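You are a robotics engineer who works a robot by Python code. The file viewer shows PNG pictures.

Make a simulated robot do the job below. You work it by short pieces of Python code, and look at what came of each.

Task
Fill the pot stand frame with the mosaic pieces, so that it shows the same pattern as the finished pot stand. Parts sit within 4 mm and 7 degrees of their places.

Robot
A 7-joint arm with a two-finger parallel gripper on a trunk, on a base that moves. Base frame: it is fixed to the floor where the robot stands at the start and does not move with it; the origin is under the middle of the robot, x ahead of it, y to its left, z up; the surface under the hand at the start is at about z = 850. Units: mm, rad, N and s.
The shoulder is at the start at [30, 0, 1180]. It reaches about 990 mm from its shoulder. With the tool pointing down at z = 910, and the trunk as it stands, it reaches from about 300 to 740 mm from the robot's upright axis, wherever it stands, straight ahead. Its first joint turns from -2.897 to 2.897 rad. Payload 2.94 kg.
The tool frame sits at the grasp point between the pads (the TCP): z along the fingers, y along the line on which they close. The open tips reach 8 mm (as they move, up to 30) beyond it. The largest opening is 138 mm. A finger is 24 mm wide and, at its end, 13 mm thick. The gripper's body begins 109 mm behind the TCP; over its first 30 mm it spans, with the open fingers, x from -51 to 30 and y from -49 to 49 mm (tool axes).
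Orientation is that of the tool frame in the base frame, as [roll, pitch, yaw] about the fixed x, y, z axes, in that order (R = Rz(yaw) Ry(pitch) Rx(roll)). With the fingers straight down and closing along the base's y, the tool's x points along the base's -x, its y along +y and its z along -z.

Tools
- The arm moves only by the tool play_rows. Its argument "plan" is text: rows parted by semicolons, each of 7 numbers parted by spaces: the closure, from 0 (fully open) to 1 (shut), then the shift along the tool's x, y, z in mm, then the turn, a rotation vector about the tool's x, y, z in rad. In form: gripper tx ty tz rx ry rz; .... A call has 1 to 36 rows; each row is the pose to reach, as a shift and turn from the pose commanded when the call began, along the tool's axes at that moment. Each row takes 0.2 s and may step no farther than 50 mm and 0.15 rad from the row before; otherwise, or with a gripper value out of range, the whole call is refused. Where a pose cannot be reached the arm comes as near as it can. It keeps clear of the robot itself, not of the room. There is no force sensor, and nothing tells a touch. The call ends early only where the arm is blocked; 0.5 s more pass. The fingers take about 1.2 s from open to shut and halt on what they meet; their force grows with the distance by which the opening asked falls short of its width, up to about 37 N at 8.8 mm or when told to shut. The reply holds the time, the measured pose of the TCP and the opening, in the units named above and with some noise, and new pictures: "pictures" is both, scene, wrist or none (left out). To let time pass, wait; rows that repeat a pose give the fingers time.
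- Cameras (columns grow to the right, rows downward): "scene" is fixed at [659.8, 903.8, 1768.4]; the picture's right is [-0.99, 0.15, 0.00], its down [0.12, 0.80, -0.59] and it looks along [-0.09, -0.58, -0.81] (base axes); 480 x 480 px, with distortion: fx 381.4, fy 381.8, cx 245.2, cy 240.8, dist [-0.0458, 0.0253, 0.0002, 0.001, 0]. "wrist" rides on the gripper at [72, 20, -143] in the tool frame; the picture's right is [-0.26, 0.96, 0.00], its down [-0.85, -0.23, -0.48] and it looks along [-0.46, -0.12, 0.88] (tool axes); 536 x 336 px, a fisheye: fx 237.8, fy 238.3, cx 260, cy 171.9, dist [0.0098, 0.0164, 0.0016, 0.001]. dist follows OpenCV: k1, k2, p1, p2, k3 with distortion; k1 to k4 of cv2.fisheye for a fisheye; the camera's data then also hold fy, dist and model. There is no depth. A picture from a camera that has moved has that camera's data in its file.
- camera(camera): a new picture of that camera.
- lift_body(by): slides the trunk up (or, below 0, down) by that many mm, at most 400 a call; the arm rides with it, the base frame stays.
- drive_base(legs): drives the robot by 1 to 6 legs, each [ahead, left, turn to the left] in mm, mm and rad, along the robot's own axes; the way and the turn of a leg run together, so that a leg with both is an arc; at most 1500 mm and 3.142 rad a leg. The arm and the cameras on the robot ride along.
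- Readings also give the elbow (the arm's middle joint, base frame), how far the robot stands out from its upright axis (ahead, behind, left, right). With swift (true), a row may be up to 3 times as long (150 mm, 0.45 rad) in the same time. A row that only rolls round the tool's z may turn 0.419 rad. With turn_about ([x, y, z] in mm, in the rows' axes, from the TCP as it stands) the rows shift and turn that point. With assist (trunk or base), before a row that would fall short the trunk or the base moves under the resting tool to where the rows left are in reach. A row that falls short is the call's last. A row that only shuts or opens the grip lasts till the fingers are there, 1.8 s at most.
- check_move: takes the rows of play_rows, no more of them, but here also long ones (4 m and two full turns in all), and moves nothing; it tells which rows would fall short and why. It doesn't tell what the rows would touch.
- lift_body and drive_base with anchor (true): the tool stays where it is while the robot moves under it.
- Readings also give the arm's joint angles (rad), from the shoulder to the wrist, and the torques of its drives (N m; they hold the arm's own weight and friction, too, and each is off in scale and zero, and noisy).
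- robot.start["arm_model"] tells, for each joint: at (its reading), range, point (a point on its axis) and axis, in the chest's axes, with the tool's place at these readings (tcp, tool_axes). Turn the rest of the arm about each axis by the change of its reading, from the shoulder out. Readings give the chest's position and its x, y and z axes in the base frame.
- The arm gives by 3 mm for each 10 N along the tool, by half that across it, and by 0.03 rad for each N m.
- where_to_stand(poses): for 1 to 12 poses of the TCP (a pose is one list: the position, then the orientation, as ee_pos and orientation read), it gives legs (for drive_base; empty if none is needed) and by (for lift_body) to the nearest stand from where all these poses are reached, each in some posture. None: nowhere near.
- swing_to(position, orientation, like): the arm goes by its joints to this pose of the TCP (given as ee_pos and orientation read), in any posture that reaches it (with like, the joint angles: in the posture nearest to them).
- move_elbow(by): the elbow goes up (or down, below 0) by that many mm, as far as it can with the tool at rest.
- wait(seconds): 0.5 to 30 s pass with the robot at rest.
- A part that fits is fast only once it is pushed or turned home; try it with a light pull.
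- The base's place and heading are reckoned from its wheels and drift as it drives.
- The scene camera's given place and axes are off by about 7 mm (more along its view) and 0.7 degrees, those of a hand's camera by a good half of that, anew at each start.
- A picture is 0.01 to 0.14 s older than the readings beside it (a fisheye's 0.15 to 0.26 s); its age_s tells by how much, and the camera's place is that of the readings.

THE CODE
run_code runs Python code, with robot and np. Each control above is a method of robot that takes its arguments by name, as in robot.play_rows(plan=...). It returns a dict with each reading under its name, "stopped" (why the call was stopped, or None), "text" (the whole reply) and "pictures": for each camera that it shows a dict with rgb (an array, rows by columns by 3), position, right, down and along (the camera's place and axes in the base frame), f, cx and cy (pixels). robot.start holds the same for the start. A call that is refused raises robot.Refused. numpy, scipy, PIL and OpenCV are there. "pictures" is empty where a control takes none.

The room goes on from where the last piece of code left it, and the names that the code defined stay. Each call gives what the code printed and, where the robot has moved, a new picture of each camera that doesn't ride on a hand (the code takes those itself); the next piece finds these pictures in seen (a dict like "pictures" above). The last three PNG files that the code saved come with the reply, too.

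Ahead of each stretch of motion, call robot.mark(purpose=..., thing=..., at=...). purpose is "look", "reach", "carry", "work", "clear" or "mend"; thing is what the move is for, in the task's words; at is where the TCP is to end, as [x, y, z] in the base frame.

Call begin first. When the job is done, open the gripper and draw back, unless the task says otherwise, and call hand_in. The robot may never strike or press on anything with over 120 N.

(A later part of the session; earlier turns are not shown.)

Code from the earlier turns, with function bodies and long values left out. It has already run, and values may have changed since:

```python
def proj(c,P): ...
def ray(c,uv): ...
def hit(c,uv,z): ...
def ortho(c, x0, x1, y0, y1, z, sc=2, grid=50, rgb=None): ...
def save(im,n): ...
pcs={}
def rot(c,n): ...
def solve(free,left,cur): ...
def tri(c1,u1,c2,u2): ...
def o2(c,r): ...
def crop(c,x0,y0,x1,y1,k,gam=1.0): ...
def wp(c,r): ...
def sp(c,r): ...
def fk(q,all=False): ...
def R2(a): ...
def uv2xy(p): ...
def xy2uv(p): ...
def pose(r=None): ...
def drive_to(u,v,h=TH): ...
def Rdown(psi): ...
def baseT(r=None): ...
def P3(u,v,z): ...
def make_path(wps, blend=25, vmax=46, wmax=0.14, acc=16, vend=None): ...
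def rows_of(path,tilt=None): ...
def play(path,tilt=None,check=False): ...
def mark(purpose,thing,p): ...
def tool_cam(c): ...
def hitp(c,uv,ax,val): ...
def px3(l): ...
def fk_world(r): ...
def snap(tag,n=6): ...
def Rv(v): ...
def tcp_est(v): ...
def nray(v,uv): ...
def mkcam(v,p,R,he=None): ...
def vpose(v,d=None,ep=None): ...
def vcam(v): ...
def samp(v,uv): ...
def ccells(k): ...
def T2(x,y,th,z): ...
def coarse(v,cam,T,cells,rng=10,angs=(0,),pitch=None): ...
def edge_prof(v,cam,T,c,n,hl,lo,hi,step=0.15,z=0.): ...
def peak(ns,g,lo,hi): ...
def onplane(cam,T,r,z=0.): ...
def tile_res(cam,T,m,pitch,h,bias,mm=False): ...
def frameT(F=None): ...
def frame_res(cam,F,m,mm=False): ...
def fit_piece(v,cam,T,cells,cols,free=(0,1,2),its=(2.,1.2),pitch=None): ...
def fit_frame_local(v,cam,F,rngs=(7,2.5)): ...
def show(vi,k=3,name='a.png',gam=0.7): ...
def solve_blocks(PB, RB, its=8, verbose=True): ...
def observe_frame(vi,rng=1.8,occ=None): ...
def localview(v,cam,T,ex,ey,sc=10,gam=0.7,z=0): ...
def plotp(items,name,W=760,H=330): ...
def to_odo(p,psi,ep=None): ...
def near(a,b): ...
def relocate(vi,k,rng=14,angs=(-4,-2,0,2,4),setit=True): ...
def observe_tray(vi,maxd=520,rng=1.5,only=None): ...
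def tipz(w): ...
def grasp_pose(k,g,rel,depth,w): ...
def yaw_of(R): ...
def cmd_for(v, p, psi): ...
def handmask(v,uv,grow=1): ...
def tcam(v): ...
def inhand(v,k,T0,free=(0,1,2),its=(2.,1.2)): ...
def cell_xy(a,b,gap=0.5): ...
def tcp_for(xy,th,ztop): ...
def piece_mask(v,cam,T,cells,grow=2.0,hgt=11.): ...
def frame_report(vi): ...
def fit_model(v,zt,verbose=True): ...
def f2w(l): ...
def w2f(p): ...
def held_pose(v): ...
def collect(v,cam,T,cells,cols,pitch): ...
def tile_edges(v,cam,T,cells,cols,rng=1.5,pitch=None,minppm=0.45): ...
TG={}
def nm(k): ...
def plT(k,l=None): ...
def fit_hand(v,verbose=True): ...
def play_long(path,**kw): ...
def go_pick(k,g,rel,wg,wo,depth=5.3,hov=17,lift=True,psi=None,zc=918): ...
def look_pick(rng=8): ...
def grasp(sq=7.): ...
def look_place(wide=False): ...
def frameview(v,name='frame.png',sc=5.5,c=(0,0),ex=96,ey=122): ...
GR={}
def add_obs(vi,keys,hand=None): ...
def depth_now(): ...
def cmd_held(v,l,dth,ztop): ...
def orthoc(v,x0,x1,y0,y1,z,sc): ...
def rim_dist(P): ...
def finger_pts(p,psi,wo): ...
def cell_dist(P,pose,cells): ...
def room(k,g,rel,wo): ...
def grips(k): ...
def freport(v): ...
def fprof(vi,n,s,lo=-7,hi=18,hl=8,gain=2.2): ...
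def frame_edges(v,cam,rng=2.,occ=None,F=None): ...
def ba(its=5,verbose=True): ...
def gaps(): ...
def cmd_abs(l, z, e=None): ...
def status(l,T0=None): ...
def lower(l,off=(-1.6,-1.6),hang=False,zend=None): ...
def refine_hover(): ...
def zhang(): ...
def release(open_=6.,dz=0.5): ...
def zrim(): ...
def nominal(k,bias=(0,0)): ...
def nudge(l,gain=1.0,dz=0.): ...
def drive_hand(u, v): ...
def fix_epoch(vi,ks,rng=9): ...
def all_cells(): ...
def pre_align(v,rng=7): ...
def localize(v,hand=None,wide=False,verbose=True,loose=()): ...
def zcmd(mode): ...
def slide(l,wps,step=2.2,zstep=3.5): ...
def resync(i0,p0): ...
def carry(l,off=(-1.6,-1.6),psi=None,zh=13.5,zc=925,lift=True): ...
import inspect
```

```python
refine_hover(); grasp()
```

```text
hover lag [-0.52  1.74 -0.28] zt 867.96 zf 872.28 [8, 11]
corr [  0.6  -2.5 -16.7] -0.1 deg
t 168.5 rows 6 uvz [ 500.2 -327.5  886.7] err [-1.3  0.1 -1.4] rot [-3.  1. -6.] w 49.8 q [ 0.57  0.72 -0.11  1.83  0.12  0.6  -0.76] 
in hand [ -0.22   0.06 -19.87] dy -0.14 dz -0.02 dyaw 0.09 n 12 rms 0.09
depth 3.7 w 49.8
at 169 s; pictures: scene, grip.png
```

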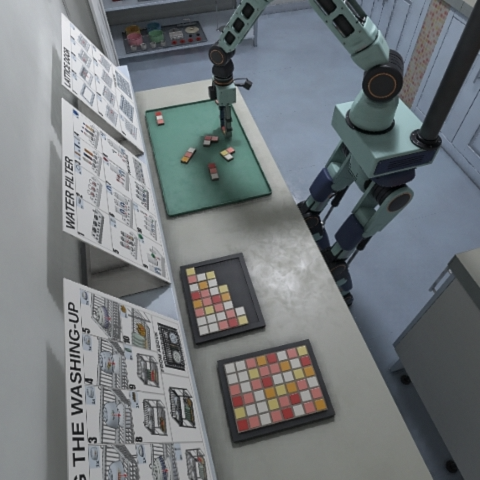

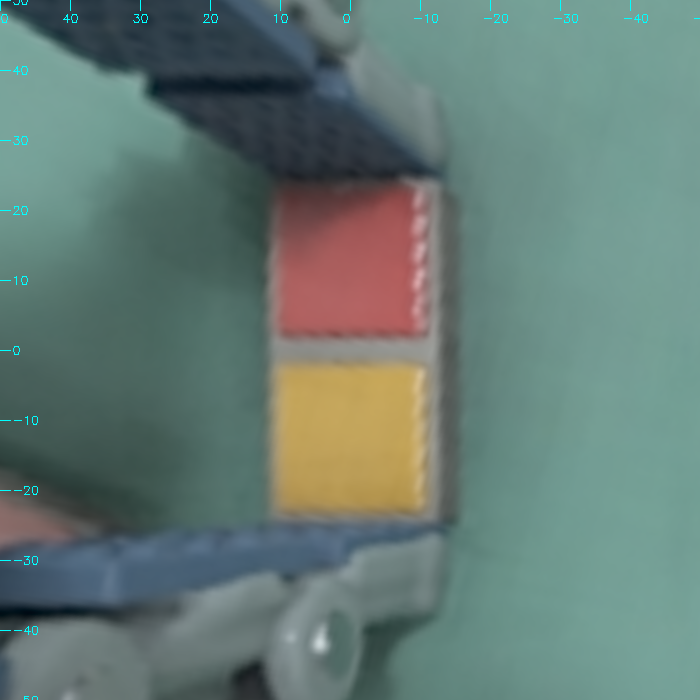

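```python
L=nominal(11,(0.8,1.1)); v=carry(L,off=(-2.0,-2.0))
```

```text
t 172.5 rows 18 uvz [717.  233.4 905.2] err [-0.7 -1.7 -0.5] rot [-4. -8. -4.] w 49.8 q [-0.31  1.09  0.23  1.01 -0.24  1.06 -1.  ] 
in hand [  0.12  -0.21 -19.94] dy -0.41 dz -0.09 dyaw -0.18 n 12 rms 0.16
frame n [2, 0, 31, 34] rms 0.27 d [-2.22 -0.6   1.47] [0.3 1.6 5. ] pieces {3: 19, 2: 16, 4: 5, 12: 10, 17: 12}
held at [ 22.45 -90.23] z 14.7 yaw -0.16 w 49.8
bias now [-2.75 -2.03] lag [-2.22 -1.81  1.26] tq [0.91, -23.9, 1.77, -7.13, 0.18, 0.2, -0.15]
at 172 s; pictures: scene, frame.png
```

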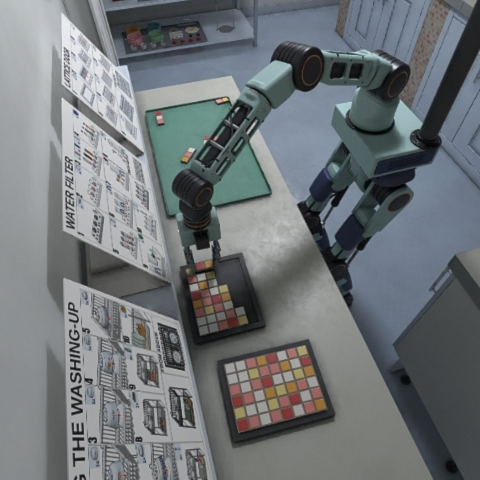

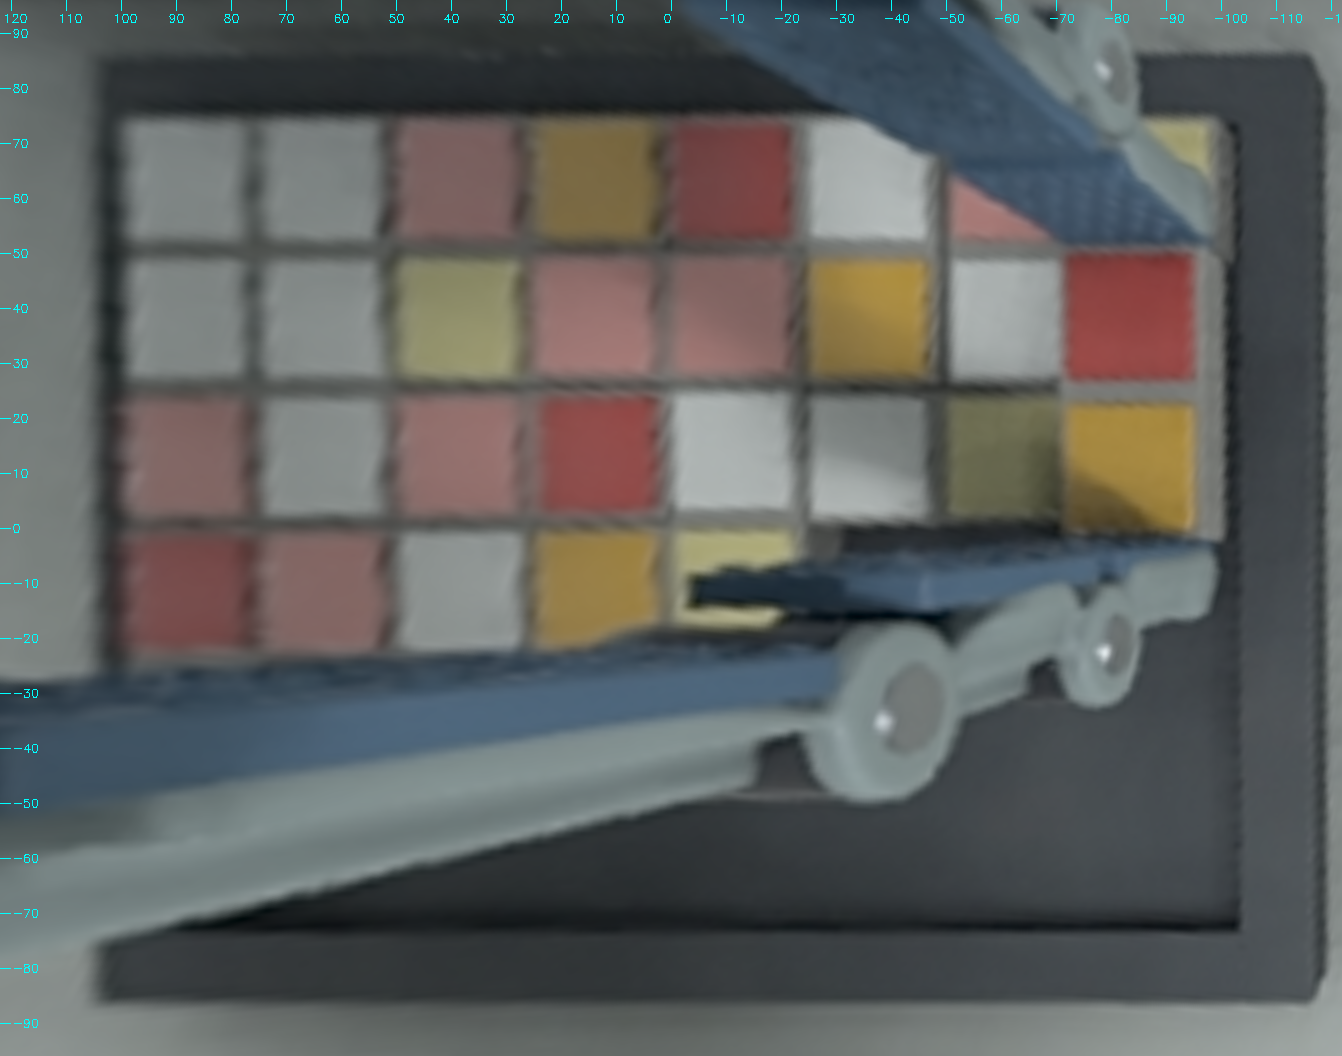

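```python
e=slide(L,[(-2.6,-2.6,'hang'),(0.4,0,'hang')]); frameview(GR['v'],c=(20,-70),ex=60,ey=60,sc=8)
```

```text
t 173.6 rows 4 uvz [721.3 237.2 898.9] err [-0.6 -0.9 -0.9] rot [-3. -4. -5.] w 49.8 q [-0.32  1.12  0.23  0.96 -0.24  1.08 -1.01] 
frame n [2, 0, 34, 38] rms 0.25 d [-1.97 -0.26 -0.25] [-0.3  0.   4.9] pieces {3: 20, 2: 16, 4: 5, 12: 6, 17: 9}
held err [ 0.18  0.67  0.01 -0.15] z 7.0 slip [-0.   -0.01 -0.02] lag [-2.45 -1.14 -0.48] w 49.8
tq [0.79, -23.58, 1.06, -8.79, -0.06, -0.37, -0.08]
at 174 s; pictures: scene, frame.png
```

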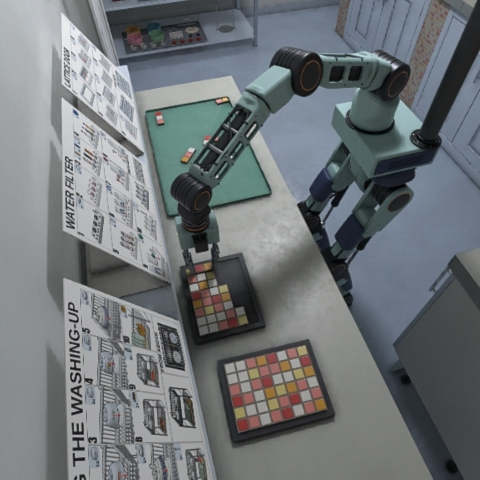

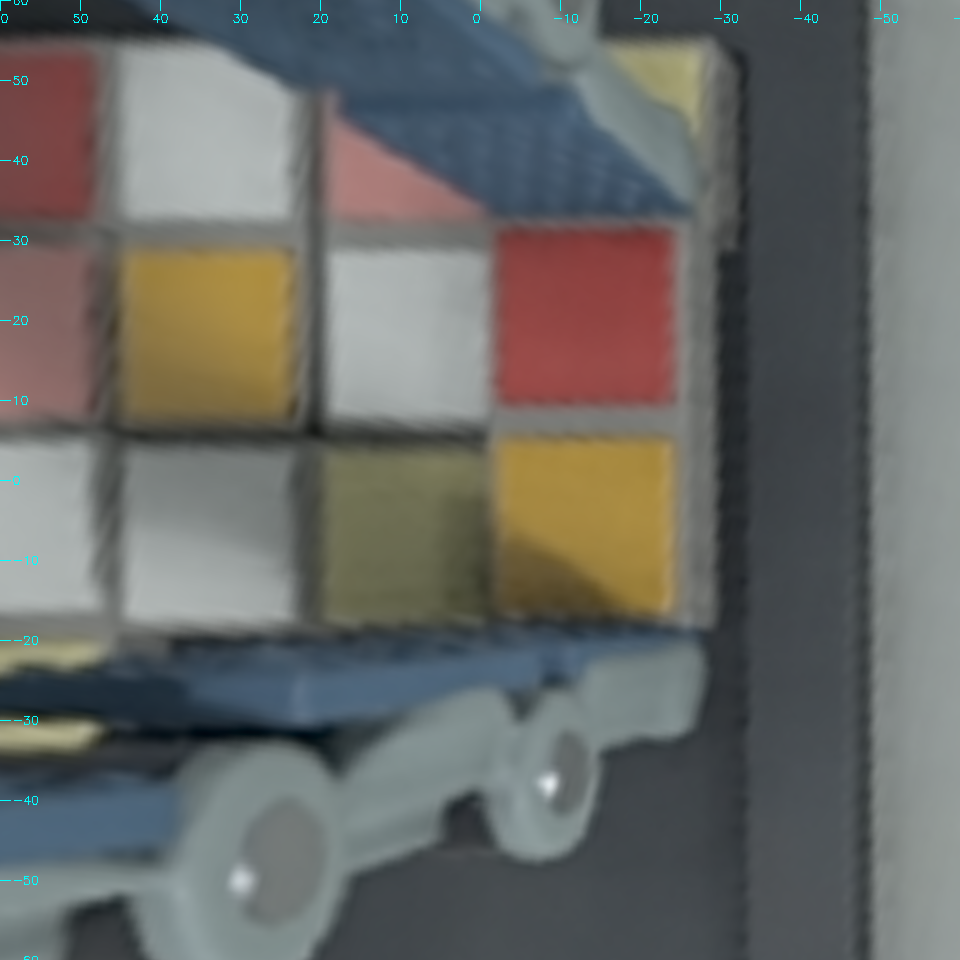

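```python
v=release(open_=10,dz=0.2)
```

```text
t 174.8 rows 2 uvz [722.6 236.6 899.9] err [ 0.7 -1.3 -0.1] rot [-3. -4. -5.] w 59.8 q [-0.32  1.12  0.23  0.95 -0.24  1.08 -1.01] 
frame n [2, 0, 32, 34] rms 0.29 d [-1.4   0.38  0.11] [-0.  -0.1  3.9] pieces {3: 21, 2: 16, 4: 13, 10: 16, 12: 12, 17: 16, 11: 16}
  p4 moved [-0.02  0.36] -0.12 deg n 13 rms 0.03
  p11 moved [-1.16 -0.27] -0.95 deg n 16 rms 0.19
placed 11 [ 25.02 -86.7 ] vs held [-1.16 -0.27] -0.95 deg n 16 rms 0.19
  height by size -2.2 +- 1.0
gaps {(1, 'left'): [0.5, 0.4, 0.4], (1, 'far'): [0.3], (6, 1, 'b'): [0.4, 0.4, 0.5], (6, 'far'): [0.4], (13, 'far'): [0.2, 0.4], (13, 6, 'b'): [0.3, 0.5], (3, 2, 'b'): [0.1], (3, 'far'): [0.7, 0.5], (3, 13, 'b'): [0.0], (2, 13, 'a'): [0.8], (2, 13, 'b'): [0.3], (2, 3, 'a'): [1.0], (4, 3, 'b'): [1.3, 1.2], (4, 'far'): [0.6, 0.7], (4, 'right'): [2.6], (10, 13, 'a'): [1.0], (10, 6, 'b'): [0.5], (10, 2, 'a'): [1.0], (15, 6, 'a'): [0.7], (15, 14, 'b'): [0.1], (15, 10, 'a'): [-0.2], (14, 1, 'a'): [0.5], (14, 'left'): [0.5, 0.7], (14, 15, 'a'): [0.1], (12, 2, 'a'): [-0.5], (12, 10, 'b'): [0.3], (12, 10, 'a'): [-0.2], (12, 15, 'b'): [0.5], (17, 4, 'a'): [0.8], (17, 3, 'a'): [0.6], (17, 12, 'b'): [0.3], (11, 17, 'b'): [1.0], (11, 'right'): [2.8, 2.3], (11, 4, 'a'): [1.2], (11, 4, 'b'): [1.1]}
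bias {1: [0.7, 0.6, 0.1], 6: [0.6, 0.9, 0.0], 13: [0.7, 1.2, 0.4], 3: [0.4, 2.1, -0.4], 2: [0.4, 1.6, -1.0], 4: [0.4, 1.5, -0.2], 10: [0.4, 1.1, 0.2], 15: [0.9, 1.2, 1.4], 14: [1.0, 0.4, 0.5], 12: [1.4, 1.5, 0.1], 17: [0.4, 2.0, -0.4], 11: [-0.2, 1.5, -1.1]}
at 175 s; pictures: scene, frame.png
```

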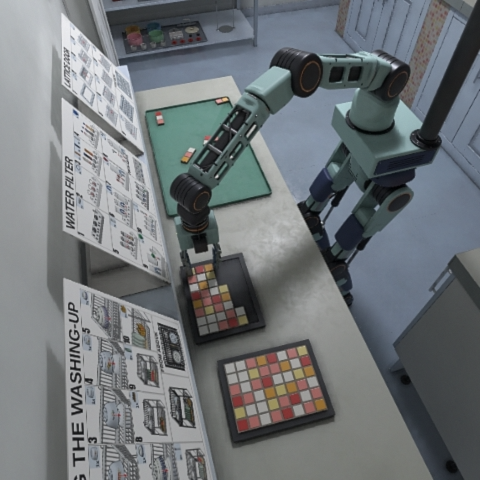

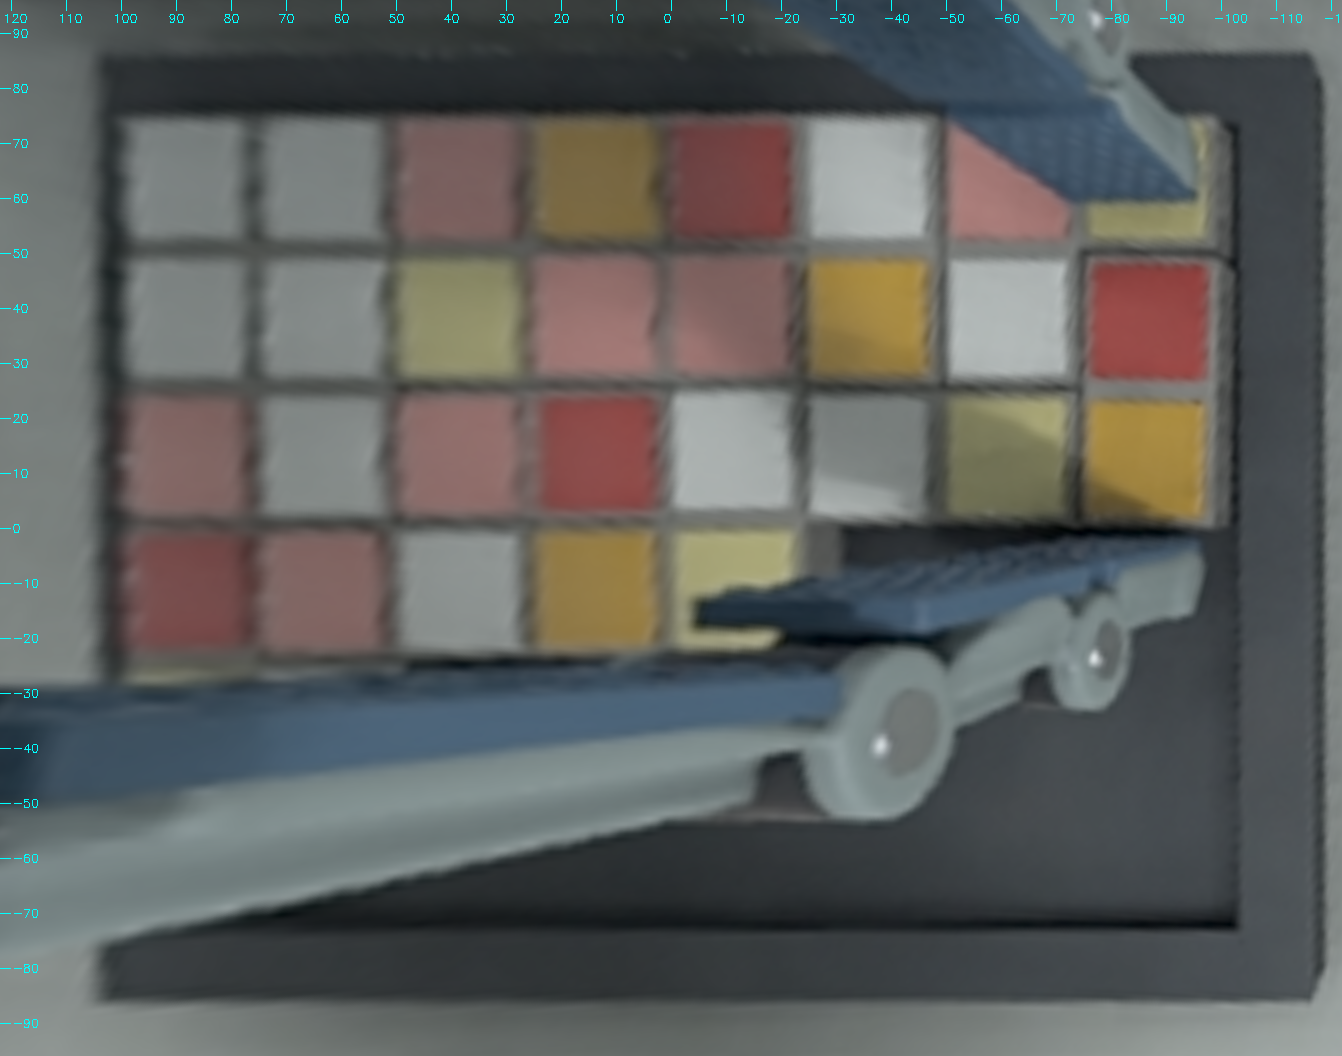

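```python
print(np.degrees(grasp_pose(7,(0,0),0,3.6,24.6)[1]))
go_pick(7,(0,0),0,24.6,34,depth=3.7)
```

```text
239.73446910271866
t 178.3 rows 15 uvz [ 662.2 -238.4  904. ] err [-0.7  0.  -1.2] rot [ 3. -3. -4.] w 33.8 q [ 0.43  0.89  0.11  1.41 -0.11  0.85 -1.2 ] 
piece 7 score 55 n 22 rms 0.17 shift [ 0.3  0.7 -0.1]
at 178 s; pictures: scene, pick.png
```

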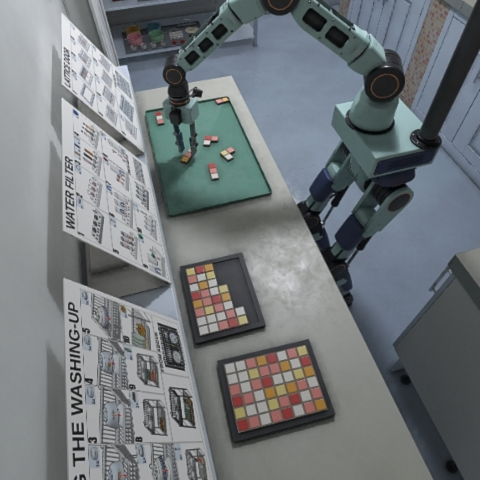

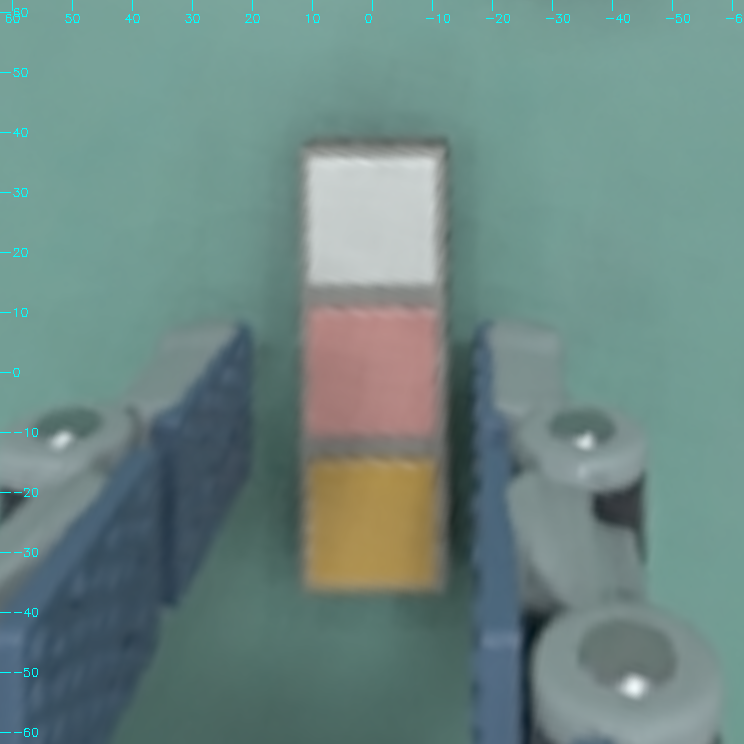

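```python
refine_hover(); grasp()
```

```text
hover lag [-0.76 -0.59 -0.5 ] zt 867.94 zf 872.32 [5, 7, 8, 9]
corr [  0.9   0.7 -16.5] 0.1 deg
t 180.0 rows 6 uvz [ 663.1 -237.1  889.1] err [-0.8  0.7  0.5] rot [ 1. -2. -5.] w 24.7 q [ 0.43  0.92  0.11  1.41 -0.11  0.83 -1.2 ] 
in hand [ -0.21   0.06 -20.84] dy -0.14 dz 0.22 dyaw 0.11 n 15 rms 0.12
depth 3.1 w 24.7
at 180 s; pictures: scene, grip.png
```

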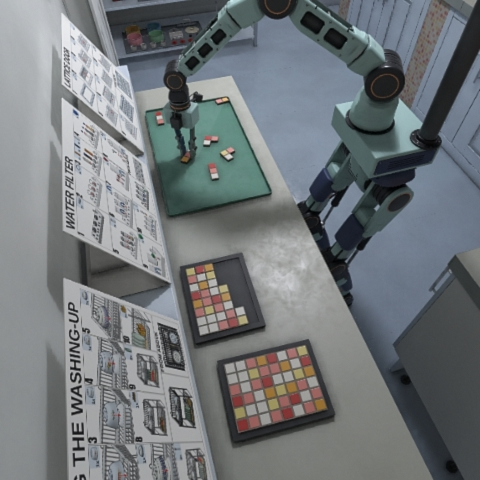

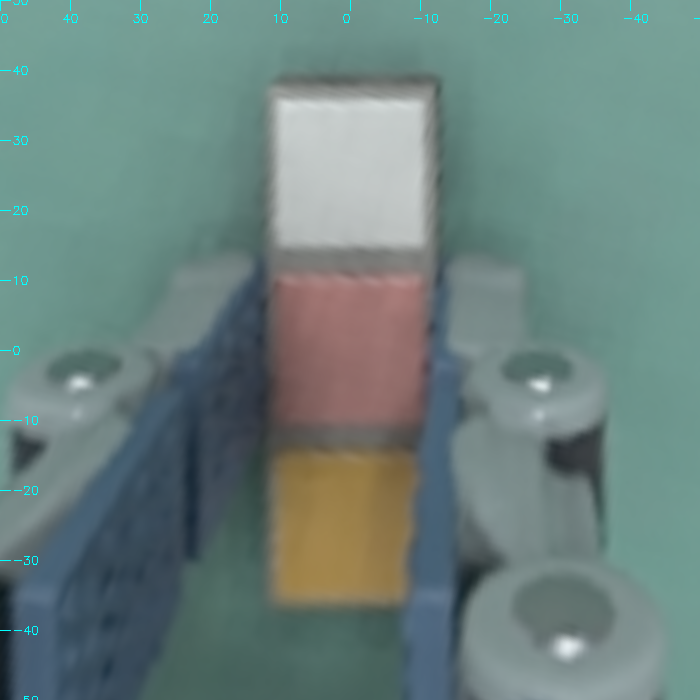

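```python
L=nominal(7,(1.1,1.3)); v=carry(L,off=(-2.4,-1.6))
```

```text
t 183.7 rows 16 uvz [683.  262.1 905.3] err [ 0.9 -0.1 -1.4] rot [ 6. -4. -0.] w 24.7 q [-0.34  1.03  0.26  1.13 -0.27  1.   -0.92] 
in hand [ -0.04   0.13 -20.69] dy -0.07 dz 0.37 dyaw -0.46 n 15 rms 0.23
frame n [8, 0, 16, 19] rms 0.09 d [-1.04 -0.55 -0.87] [-0.6  0.1  2.2] pieces {4: 20, 10: 13, 12: 8, 11: 14}
held at [-12.39 -62.95] z 12.2 yaw -0.51 w 24.7
bias now [0.21 0.05] lag [-0.26 -0.8  -1.44] tq [-0.17, -22.36, 1.78, -7.3, 0.2, 0.37, -0.1]
at 184 s; pictures: scene, frame.png
```

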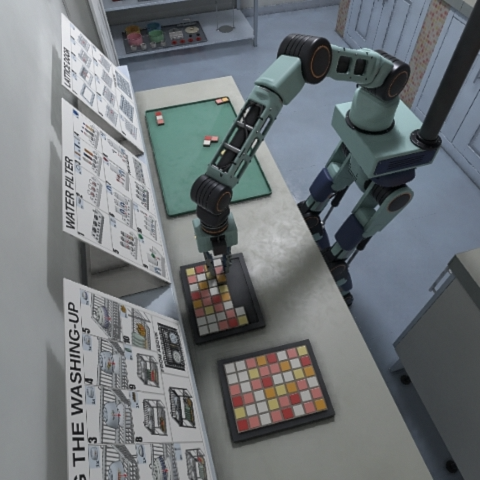

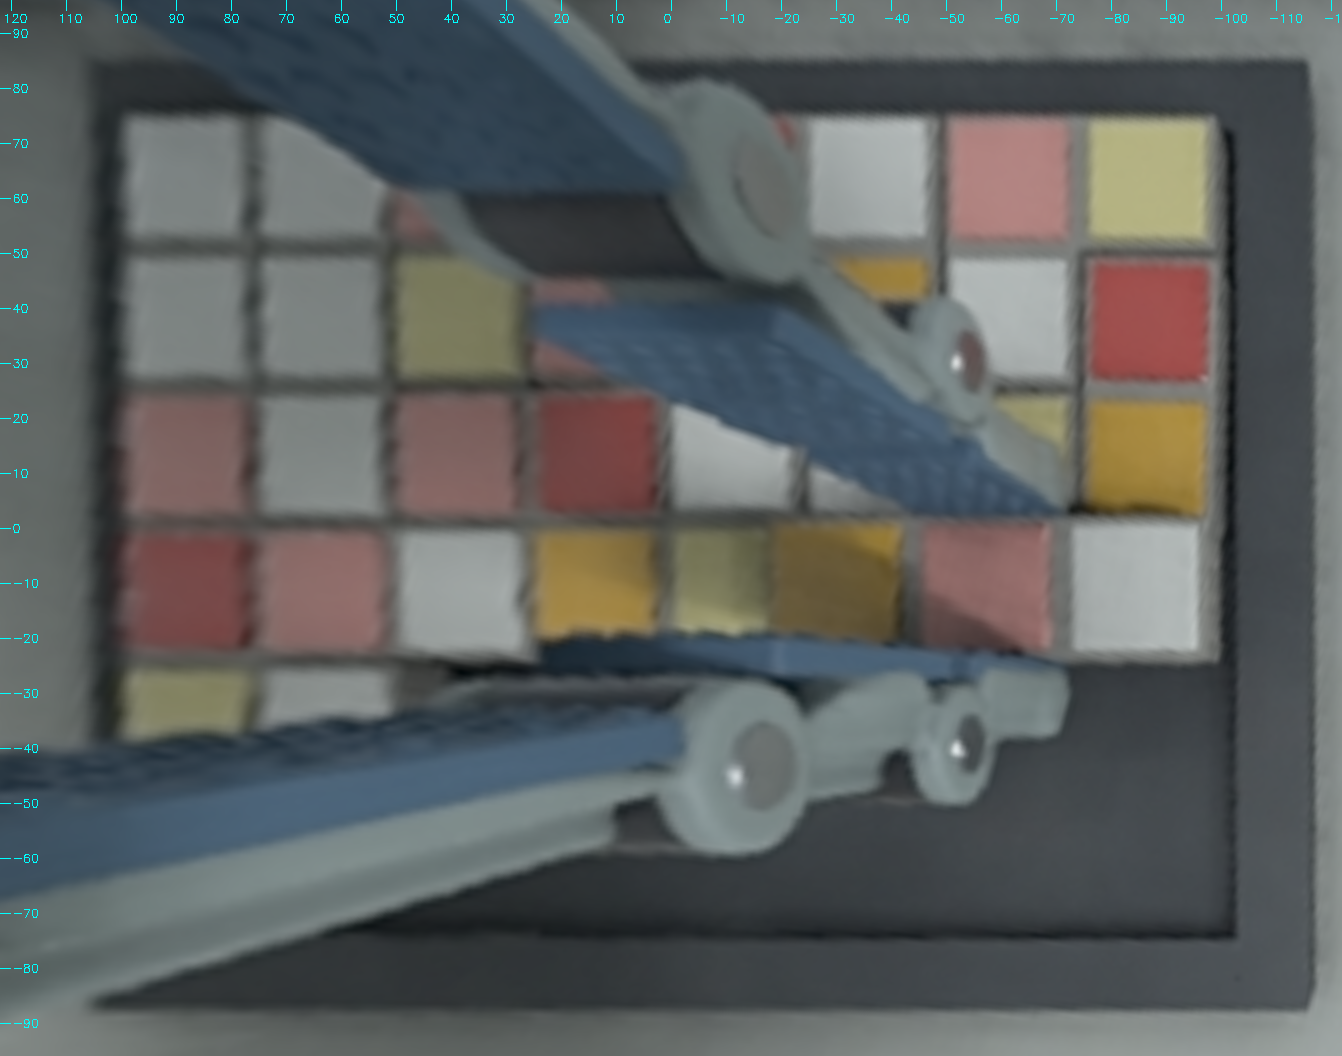

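```python
e=slide(L,[(-3.2,-1.5,12.4),(-3.2,-1.5,'hang'),(0.6,0,'hang')]); frameview(GR['v'],c=(0,-60),ex=60,ey=60,sc=8)
```

```text
t 185.3 rows 6 uvz [682.8 263.6 899.6] err [-0.9 -0.  -0.5] rot [-5. -0. -3.] w 24.7 q [-0.35  1.05  0.26  1.11 -0.27  1.01 -0.92] 
frame n [8, 0, 19, 19] rms 0.09 d [-0.68 -0.76 -0.13] [ 0.  -0.3  3.8] pieces {4: 20, 10: 14, 12: 8, 11: 14}
  p11 moved [0.67 0.05] 0.12 deg n 14 rms 0.20
held err [ 0.28 -0.04 -0.17 -0.2 ] z 6.4 slip [-0.01  0.04 -0.06] lag [-0.57 -0.7  -0.61] w 24.7
tq [0.05, -22.48, 1.86, -7.44, 0.12, 0.2, -0.09]
at 185 s; pictures: scene, frame.png
```

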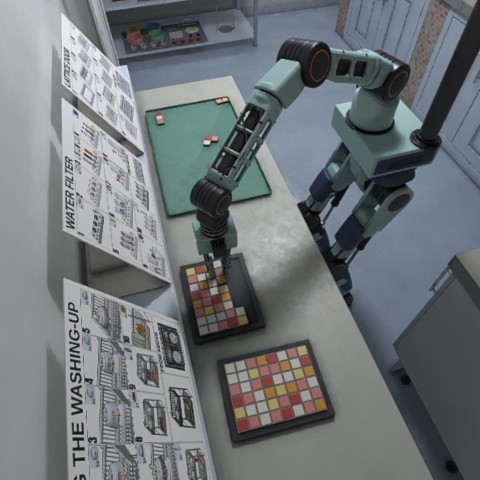

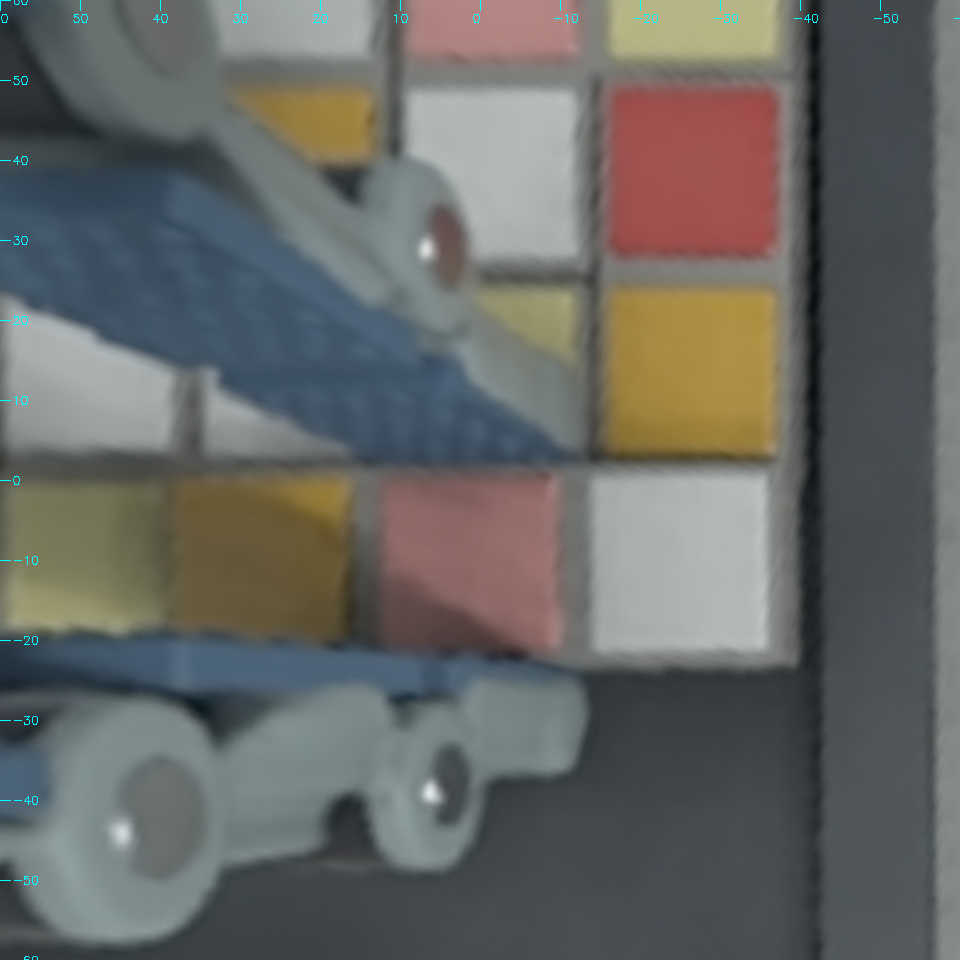

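```python
v=release(open_=10,dz=0.2)
```

```text
t 186.0 rows 2 uvz [683.  263.8 899.6] err [-0.7  0.2 -0.7] rot [-5. -0. -3.] w 34.9 q [-0.35  1.05  0.26  1.11 -0.27  1.01 -0.92] 
frame n [8, 0, 18, 19] rms 0.08 d [-0.24 -0.23 -0.27] [ 0.1 -0.1  2.1] pieces {4: 17, 10: 16, 12: 17, 17: 5, 11: 16, 7: 23}
  p7 moved [-0.32  0.22] -0.03 deg n 23 rms 0.20
placed 7 [-11.54 -61.52] vs held [-0.32  0.22] -0.03 deg n 23 rms 0.20
  height by size -0.2 +- 0.5
gaps {(1, 'left'): [0.5, 0.5, 0.4], (1, 'far'): [0.4], (6, 1, 'b'): [0.4, 0.4, 0.5], (6, 'far'): [0.4], (13, 'far'): [0.2, 0.4], (13, 6, 'b'): [0.3, 0.5], (3, 2, 'b'): [0.1], (3, 'far'): [0.7, 0.5], (3, 13, 'b'): [0.0], (2, 13, 'a'): [0.8], (2, 13, 'b'): [0.3], (2, 3, 'a'): [1.0], (4, 3, 'b'): [1.3, 1.2], (4, 'far'): [0.3, 0.4], (4, 'right'): [2.6], (10, 13, 'a'): [1.0], (10, 6, 'b'): [0.5], (10, 2, 'a'): [1.0], (15, 6, 'a'): [0.7], (15, 14, 'b'): [0.1], (15, 10, 'a'): [-0.2], (14, 1, 'a'): [0.5], (14, 'left'): [0.5, 0.7], (14, 15, 'a'): [0.1], (12, 2, 'a'): [-0.8], (12, 10, 'b'): [0.3], (12, 10, 'a'): [-0.5], (12, 15, 'b'): [0.5], (17, 4, 'a'): [1.2], (17, 3, 'a'): [0.6], (17, 12, 'b'): [0.4], (11, 17, 'b'): [1.0], (11, 'right'): [2.7, 2.3], (11, 4, 'a'): [0.7], (11, 4, 'b'): [1.1], (7, 17, 'a'): [-0.0, -0.1], (7, 12, 'b'): [0.8], (7, 11, 'a'): [0.4], (7, 'right'): [2.6]}
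bias {1: [0.7, 0.6, 0.1], 6: [0.6, 0.9, 0.0], 13: [0.7, 1.2, 0.4], 3: [0.4, 2.1, -0.4], 2: [0.4, 1.6, -1.0], 4: [0.6, 1.5, -0.2], 10: [0.4, 1.1, 0.2], 15: [0.9, 1.2, 1.4], 14: [1.0, 0.4, 0.5], 12: [1.7, 1.5, 0.1], 17: [0.3, 1.9, -0.4], 11: [0.6, 1.4, -0.9], 7: [1.1, 1.5, -0.2]}
at 186 s; pictures: scene, frame.png
```

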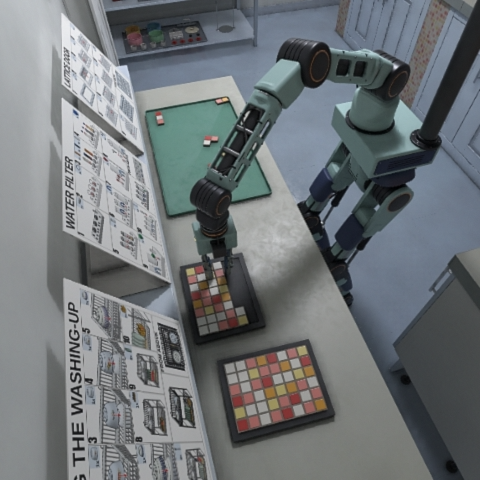

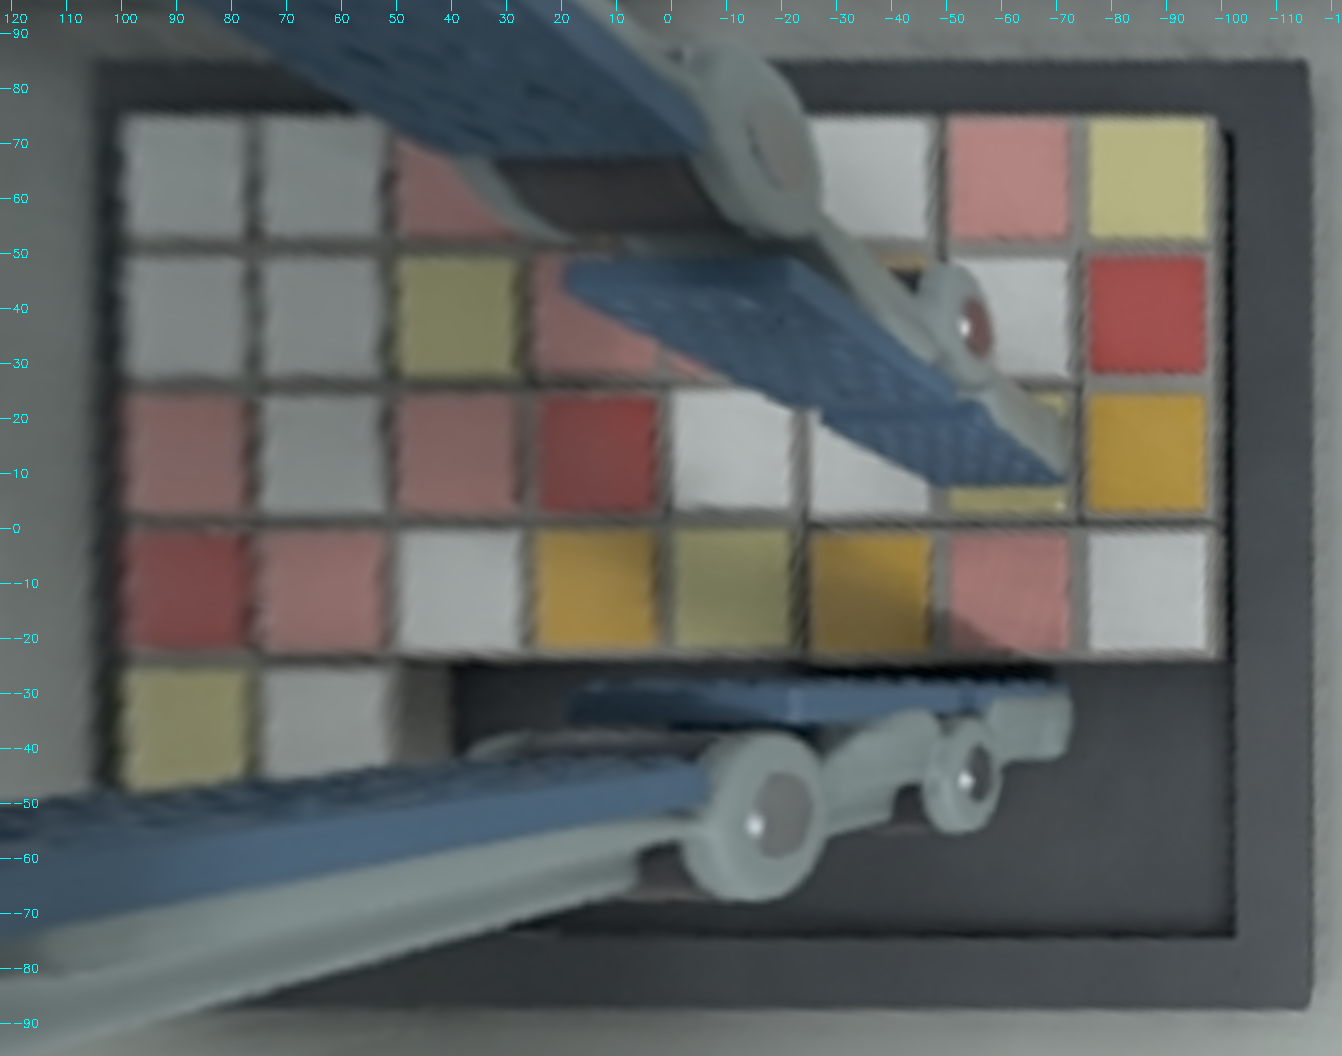

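```python
print(np.degrees(grasp_pose(5,(0,0),0,3.6,24.6)[1]))
go_pick(5,(0,0),0,24.6,34,depth=3.9)
```

```text
273.803326325618
t 188.9 rows 13 uvz [ 598.6 -132.3  905.6] err [-0.7  1.2  0.7] rot [-2. -6. -3.] w 34.9 q [ 0.39  0.7   0.24  1.81 -0.26  0.65 -1.51] 
piece 5 score 37 n 24 rms 0.24 shift [ 1.6 -2.8 -0.1]
at 189 s; pictures: scene, pick.png
```

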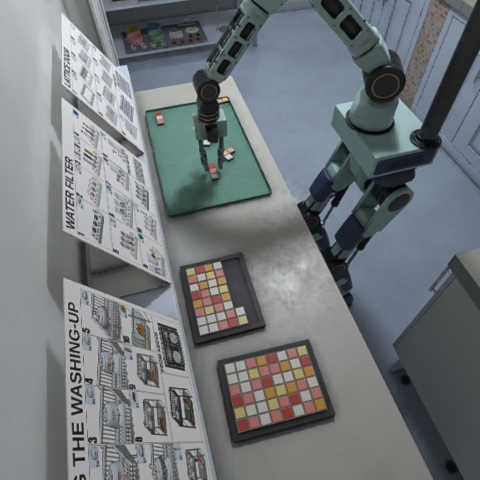

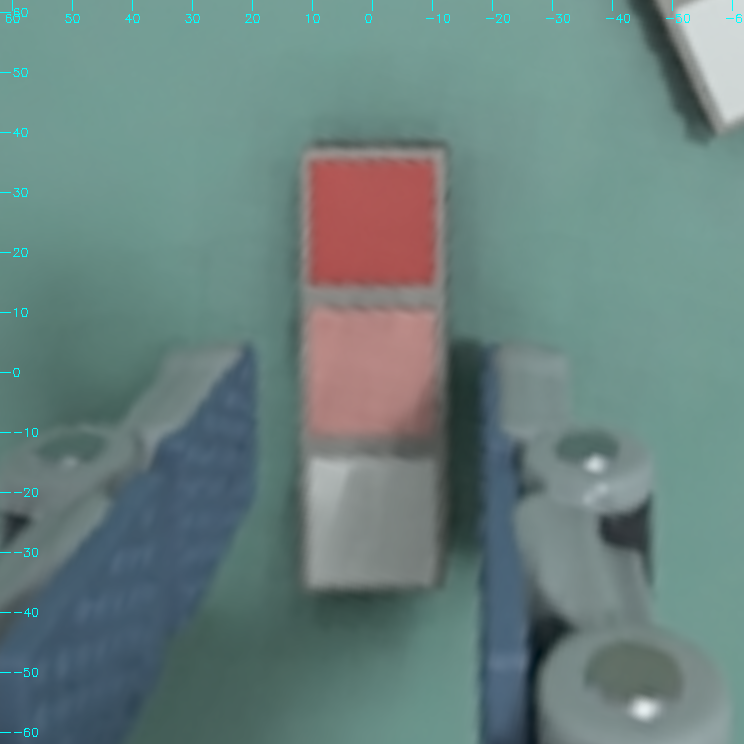

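```python
refine_hover(); grasp()
```

```text
hover lag [-1.36  1.34  1.59] zt 868.01 zf 872.44 [5, 8]
corr [  1.9  -1.8 -18.8] 0.1 deg
t 191.0 rows 6 uvz [ 600.3 -137.3  886.3] err [-0.2 -1.8  0.2] rot [-3. -6. -5.] w 24.8 q [ 0.39  0.74  0.22  1.8  -0.27  0.62 -1.51] 
in hand [ -1.23   0.28 -18.24] dy 0.08 dz -0.04 dyaw -0.37 n 10 rms 0.20
depth 5.4 w 24.8
at 191 s; pictures: scene, grip.png
```

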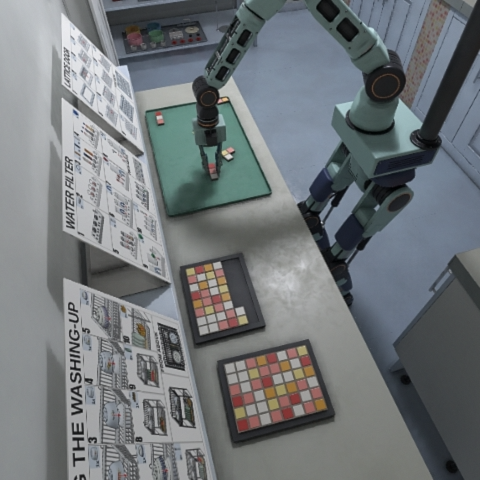

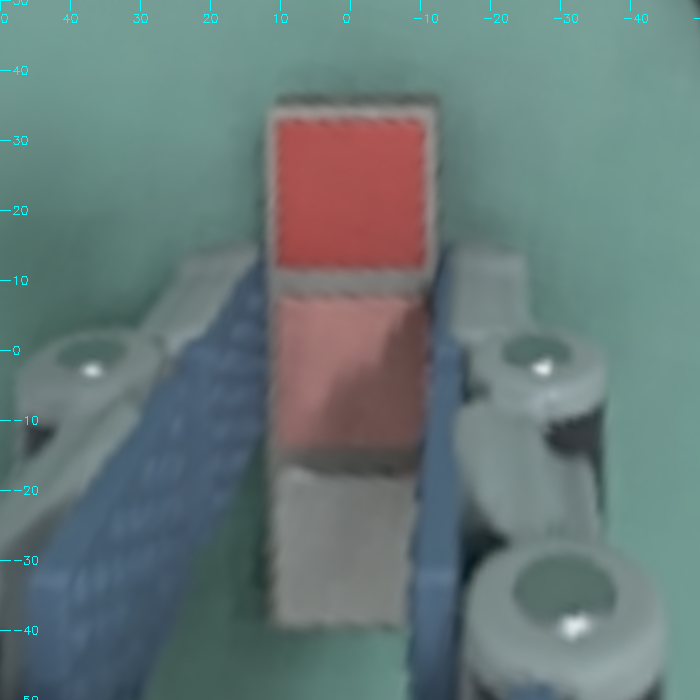

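```python
L=nominal(5,(1.5,0.0)); v=carry(L,off=(-3.0,-0.8),psi=np.radians(96),zh=14.5)
```

```text
t 196.9 rows 27 uvz [635.8 390.3 904.3] err [-0.1  0.3 -0.9] rot [ 2. -5. -0.] w 24.8 q [-0.87  1.16 -0.44  0.92  0.45  1.13  2.08] 
in hand [ -2.23  -0.08 -18.25] dy -0.28 dz -0.04 dyaw -0.33 n 7 rms 0.07
frame n [20, 17, 13, 7] rms 0.27 d [-0.05 -1.28 -0.49] [ 0.4 -0.1 -1.9] pieces {1: 24, 6: 24, 13: 24, 2: 16, 10: 16, 15: 12, 14: 18, 12: 13}
  p14 moved [0.37 0.16] 0.03 deg n 18 rms 0.16
held at [-63.95  61.45] z 13.0 yaw -0.11 w 24.8
bias now [-0.95 -1.55] lag [-0.84 -0.85 -1.48] tq [0.77, -23.85, -2.59, -7.47, 0.07, 0.27, -0.06]
at 197 s; pictures: scene, frame.png
```

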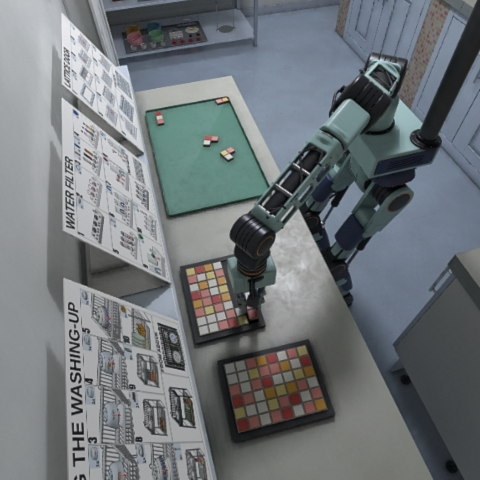

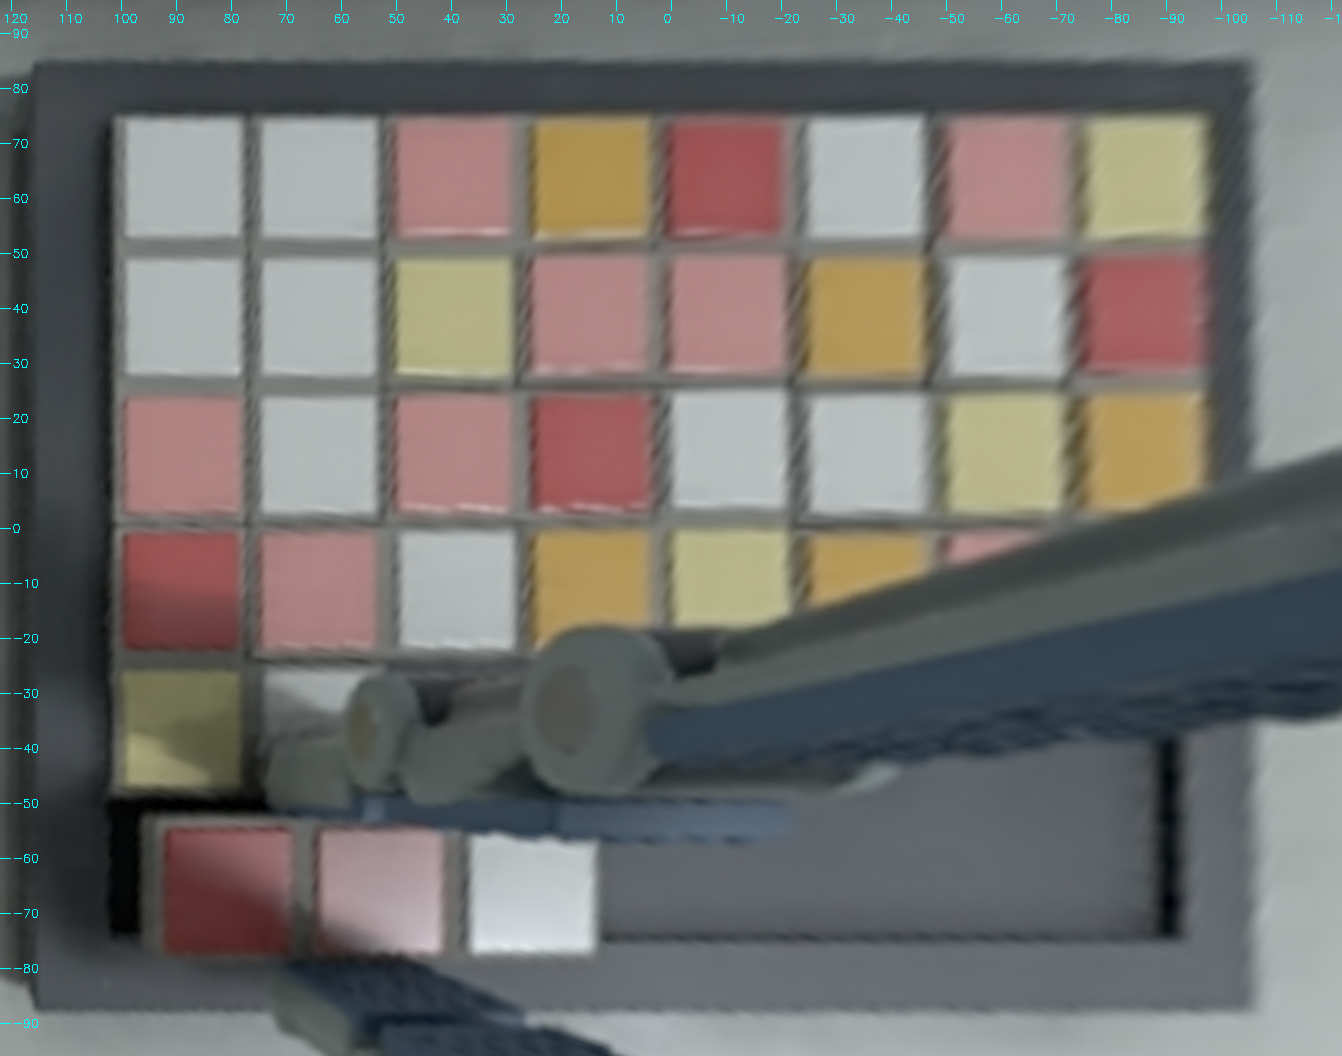

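```python
v=GR['v']; o,Rp=held_pose(v)
im=localview(v,vcam(v),(o,Rp),50,30,sc=10,gam=0.6)
import cv2
print(type(im))
save(im,'h.png')
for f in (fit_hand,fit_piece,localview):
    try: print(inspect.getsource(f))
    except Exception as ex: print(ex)
```

```text
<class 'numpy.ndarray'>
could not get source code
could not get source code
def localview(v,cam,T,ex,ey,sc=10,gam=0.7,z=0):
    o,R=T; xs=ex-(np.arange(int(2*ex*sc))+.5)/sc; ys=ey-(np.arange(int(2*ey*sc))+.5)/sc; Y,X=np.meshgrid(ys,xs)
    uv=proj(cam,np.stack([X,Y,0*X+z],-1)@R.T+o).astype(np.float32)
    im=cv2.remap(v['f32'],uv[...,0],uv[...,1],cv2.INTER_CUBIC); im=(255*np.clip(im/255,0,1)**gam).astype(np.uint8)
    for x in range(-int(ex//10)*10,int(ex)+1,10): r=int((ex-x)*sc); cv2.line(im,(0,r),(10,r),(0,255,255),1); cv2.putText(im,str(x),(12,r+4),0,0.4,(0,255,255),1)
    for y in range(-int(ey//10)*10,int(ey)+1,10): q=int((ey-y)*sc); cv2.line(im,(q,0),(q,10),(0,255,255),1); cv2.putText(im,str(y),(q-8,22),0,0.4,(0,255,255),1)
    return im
at 197 s; pictures: h.png
```

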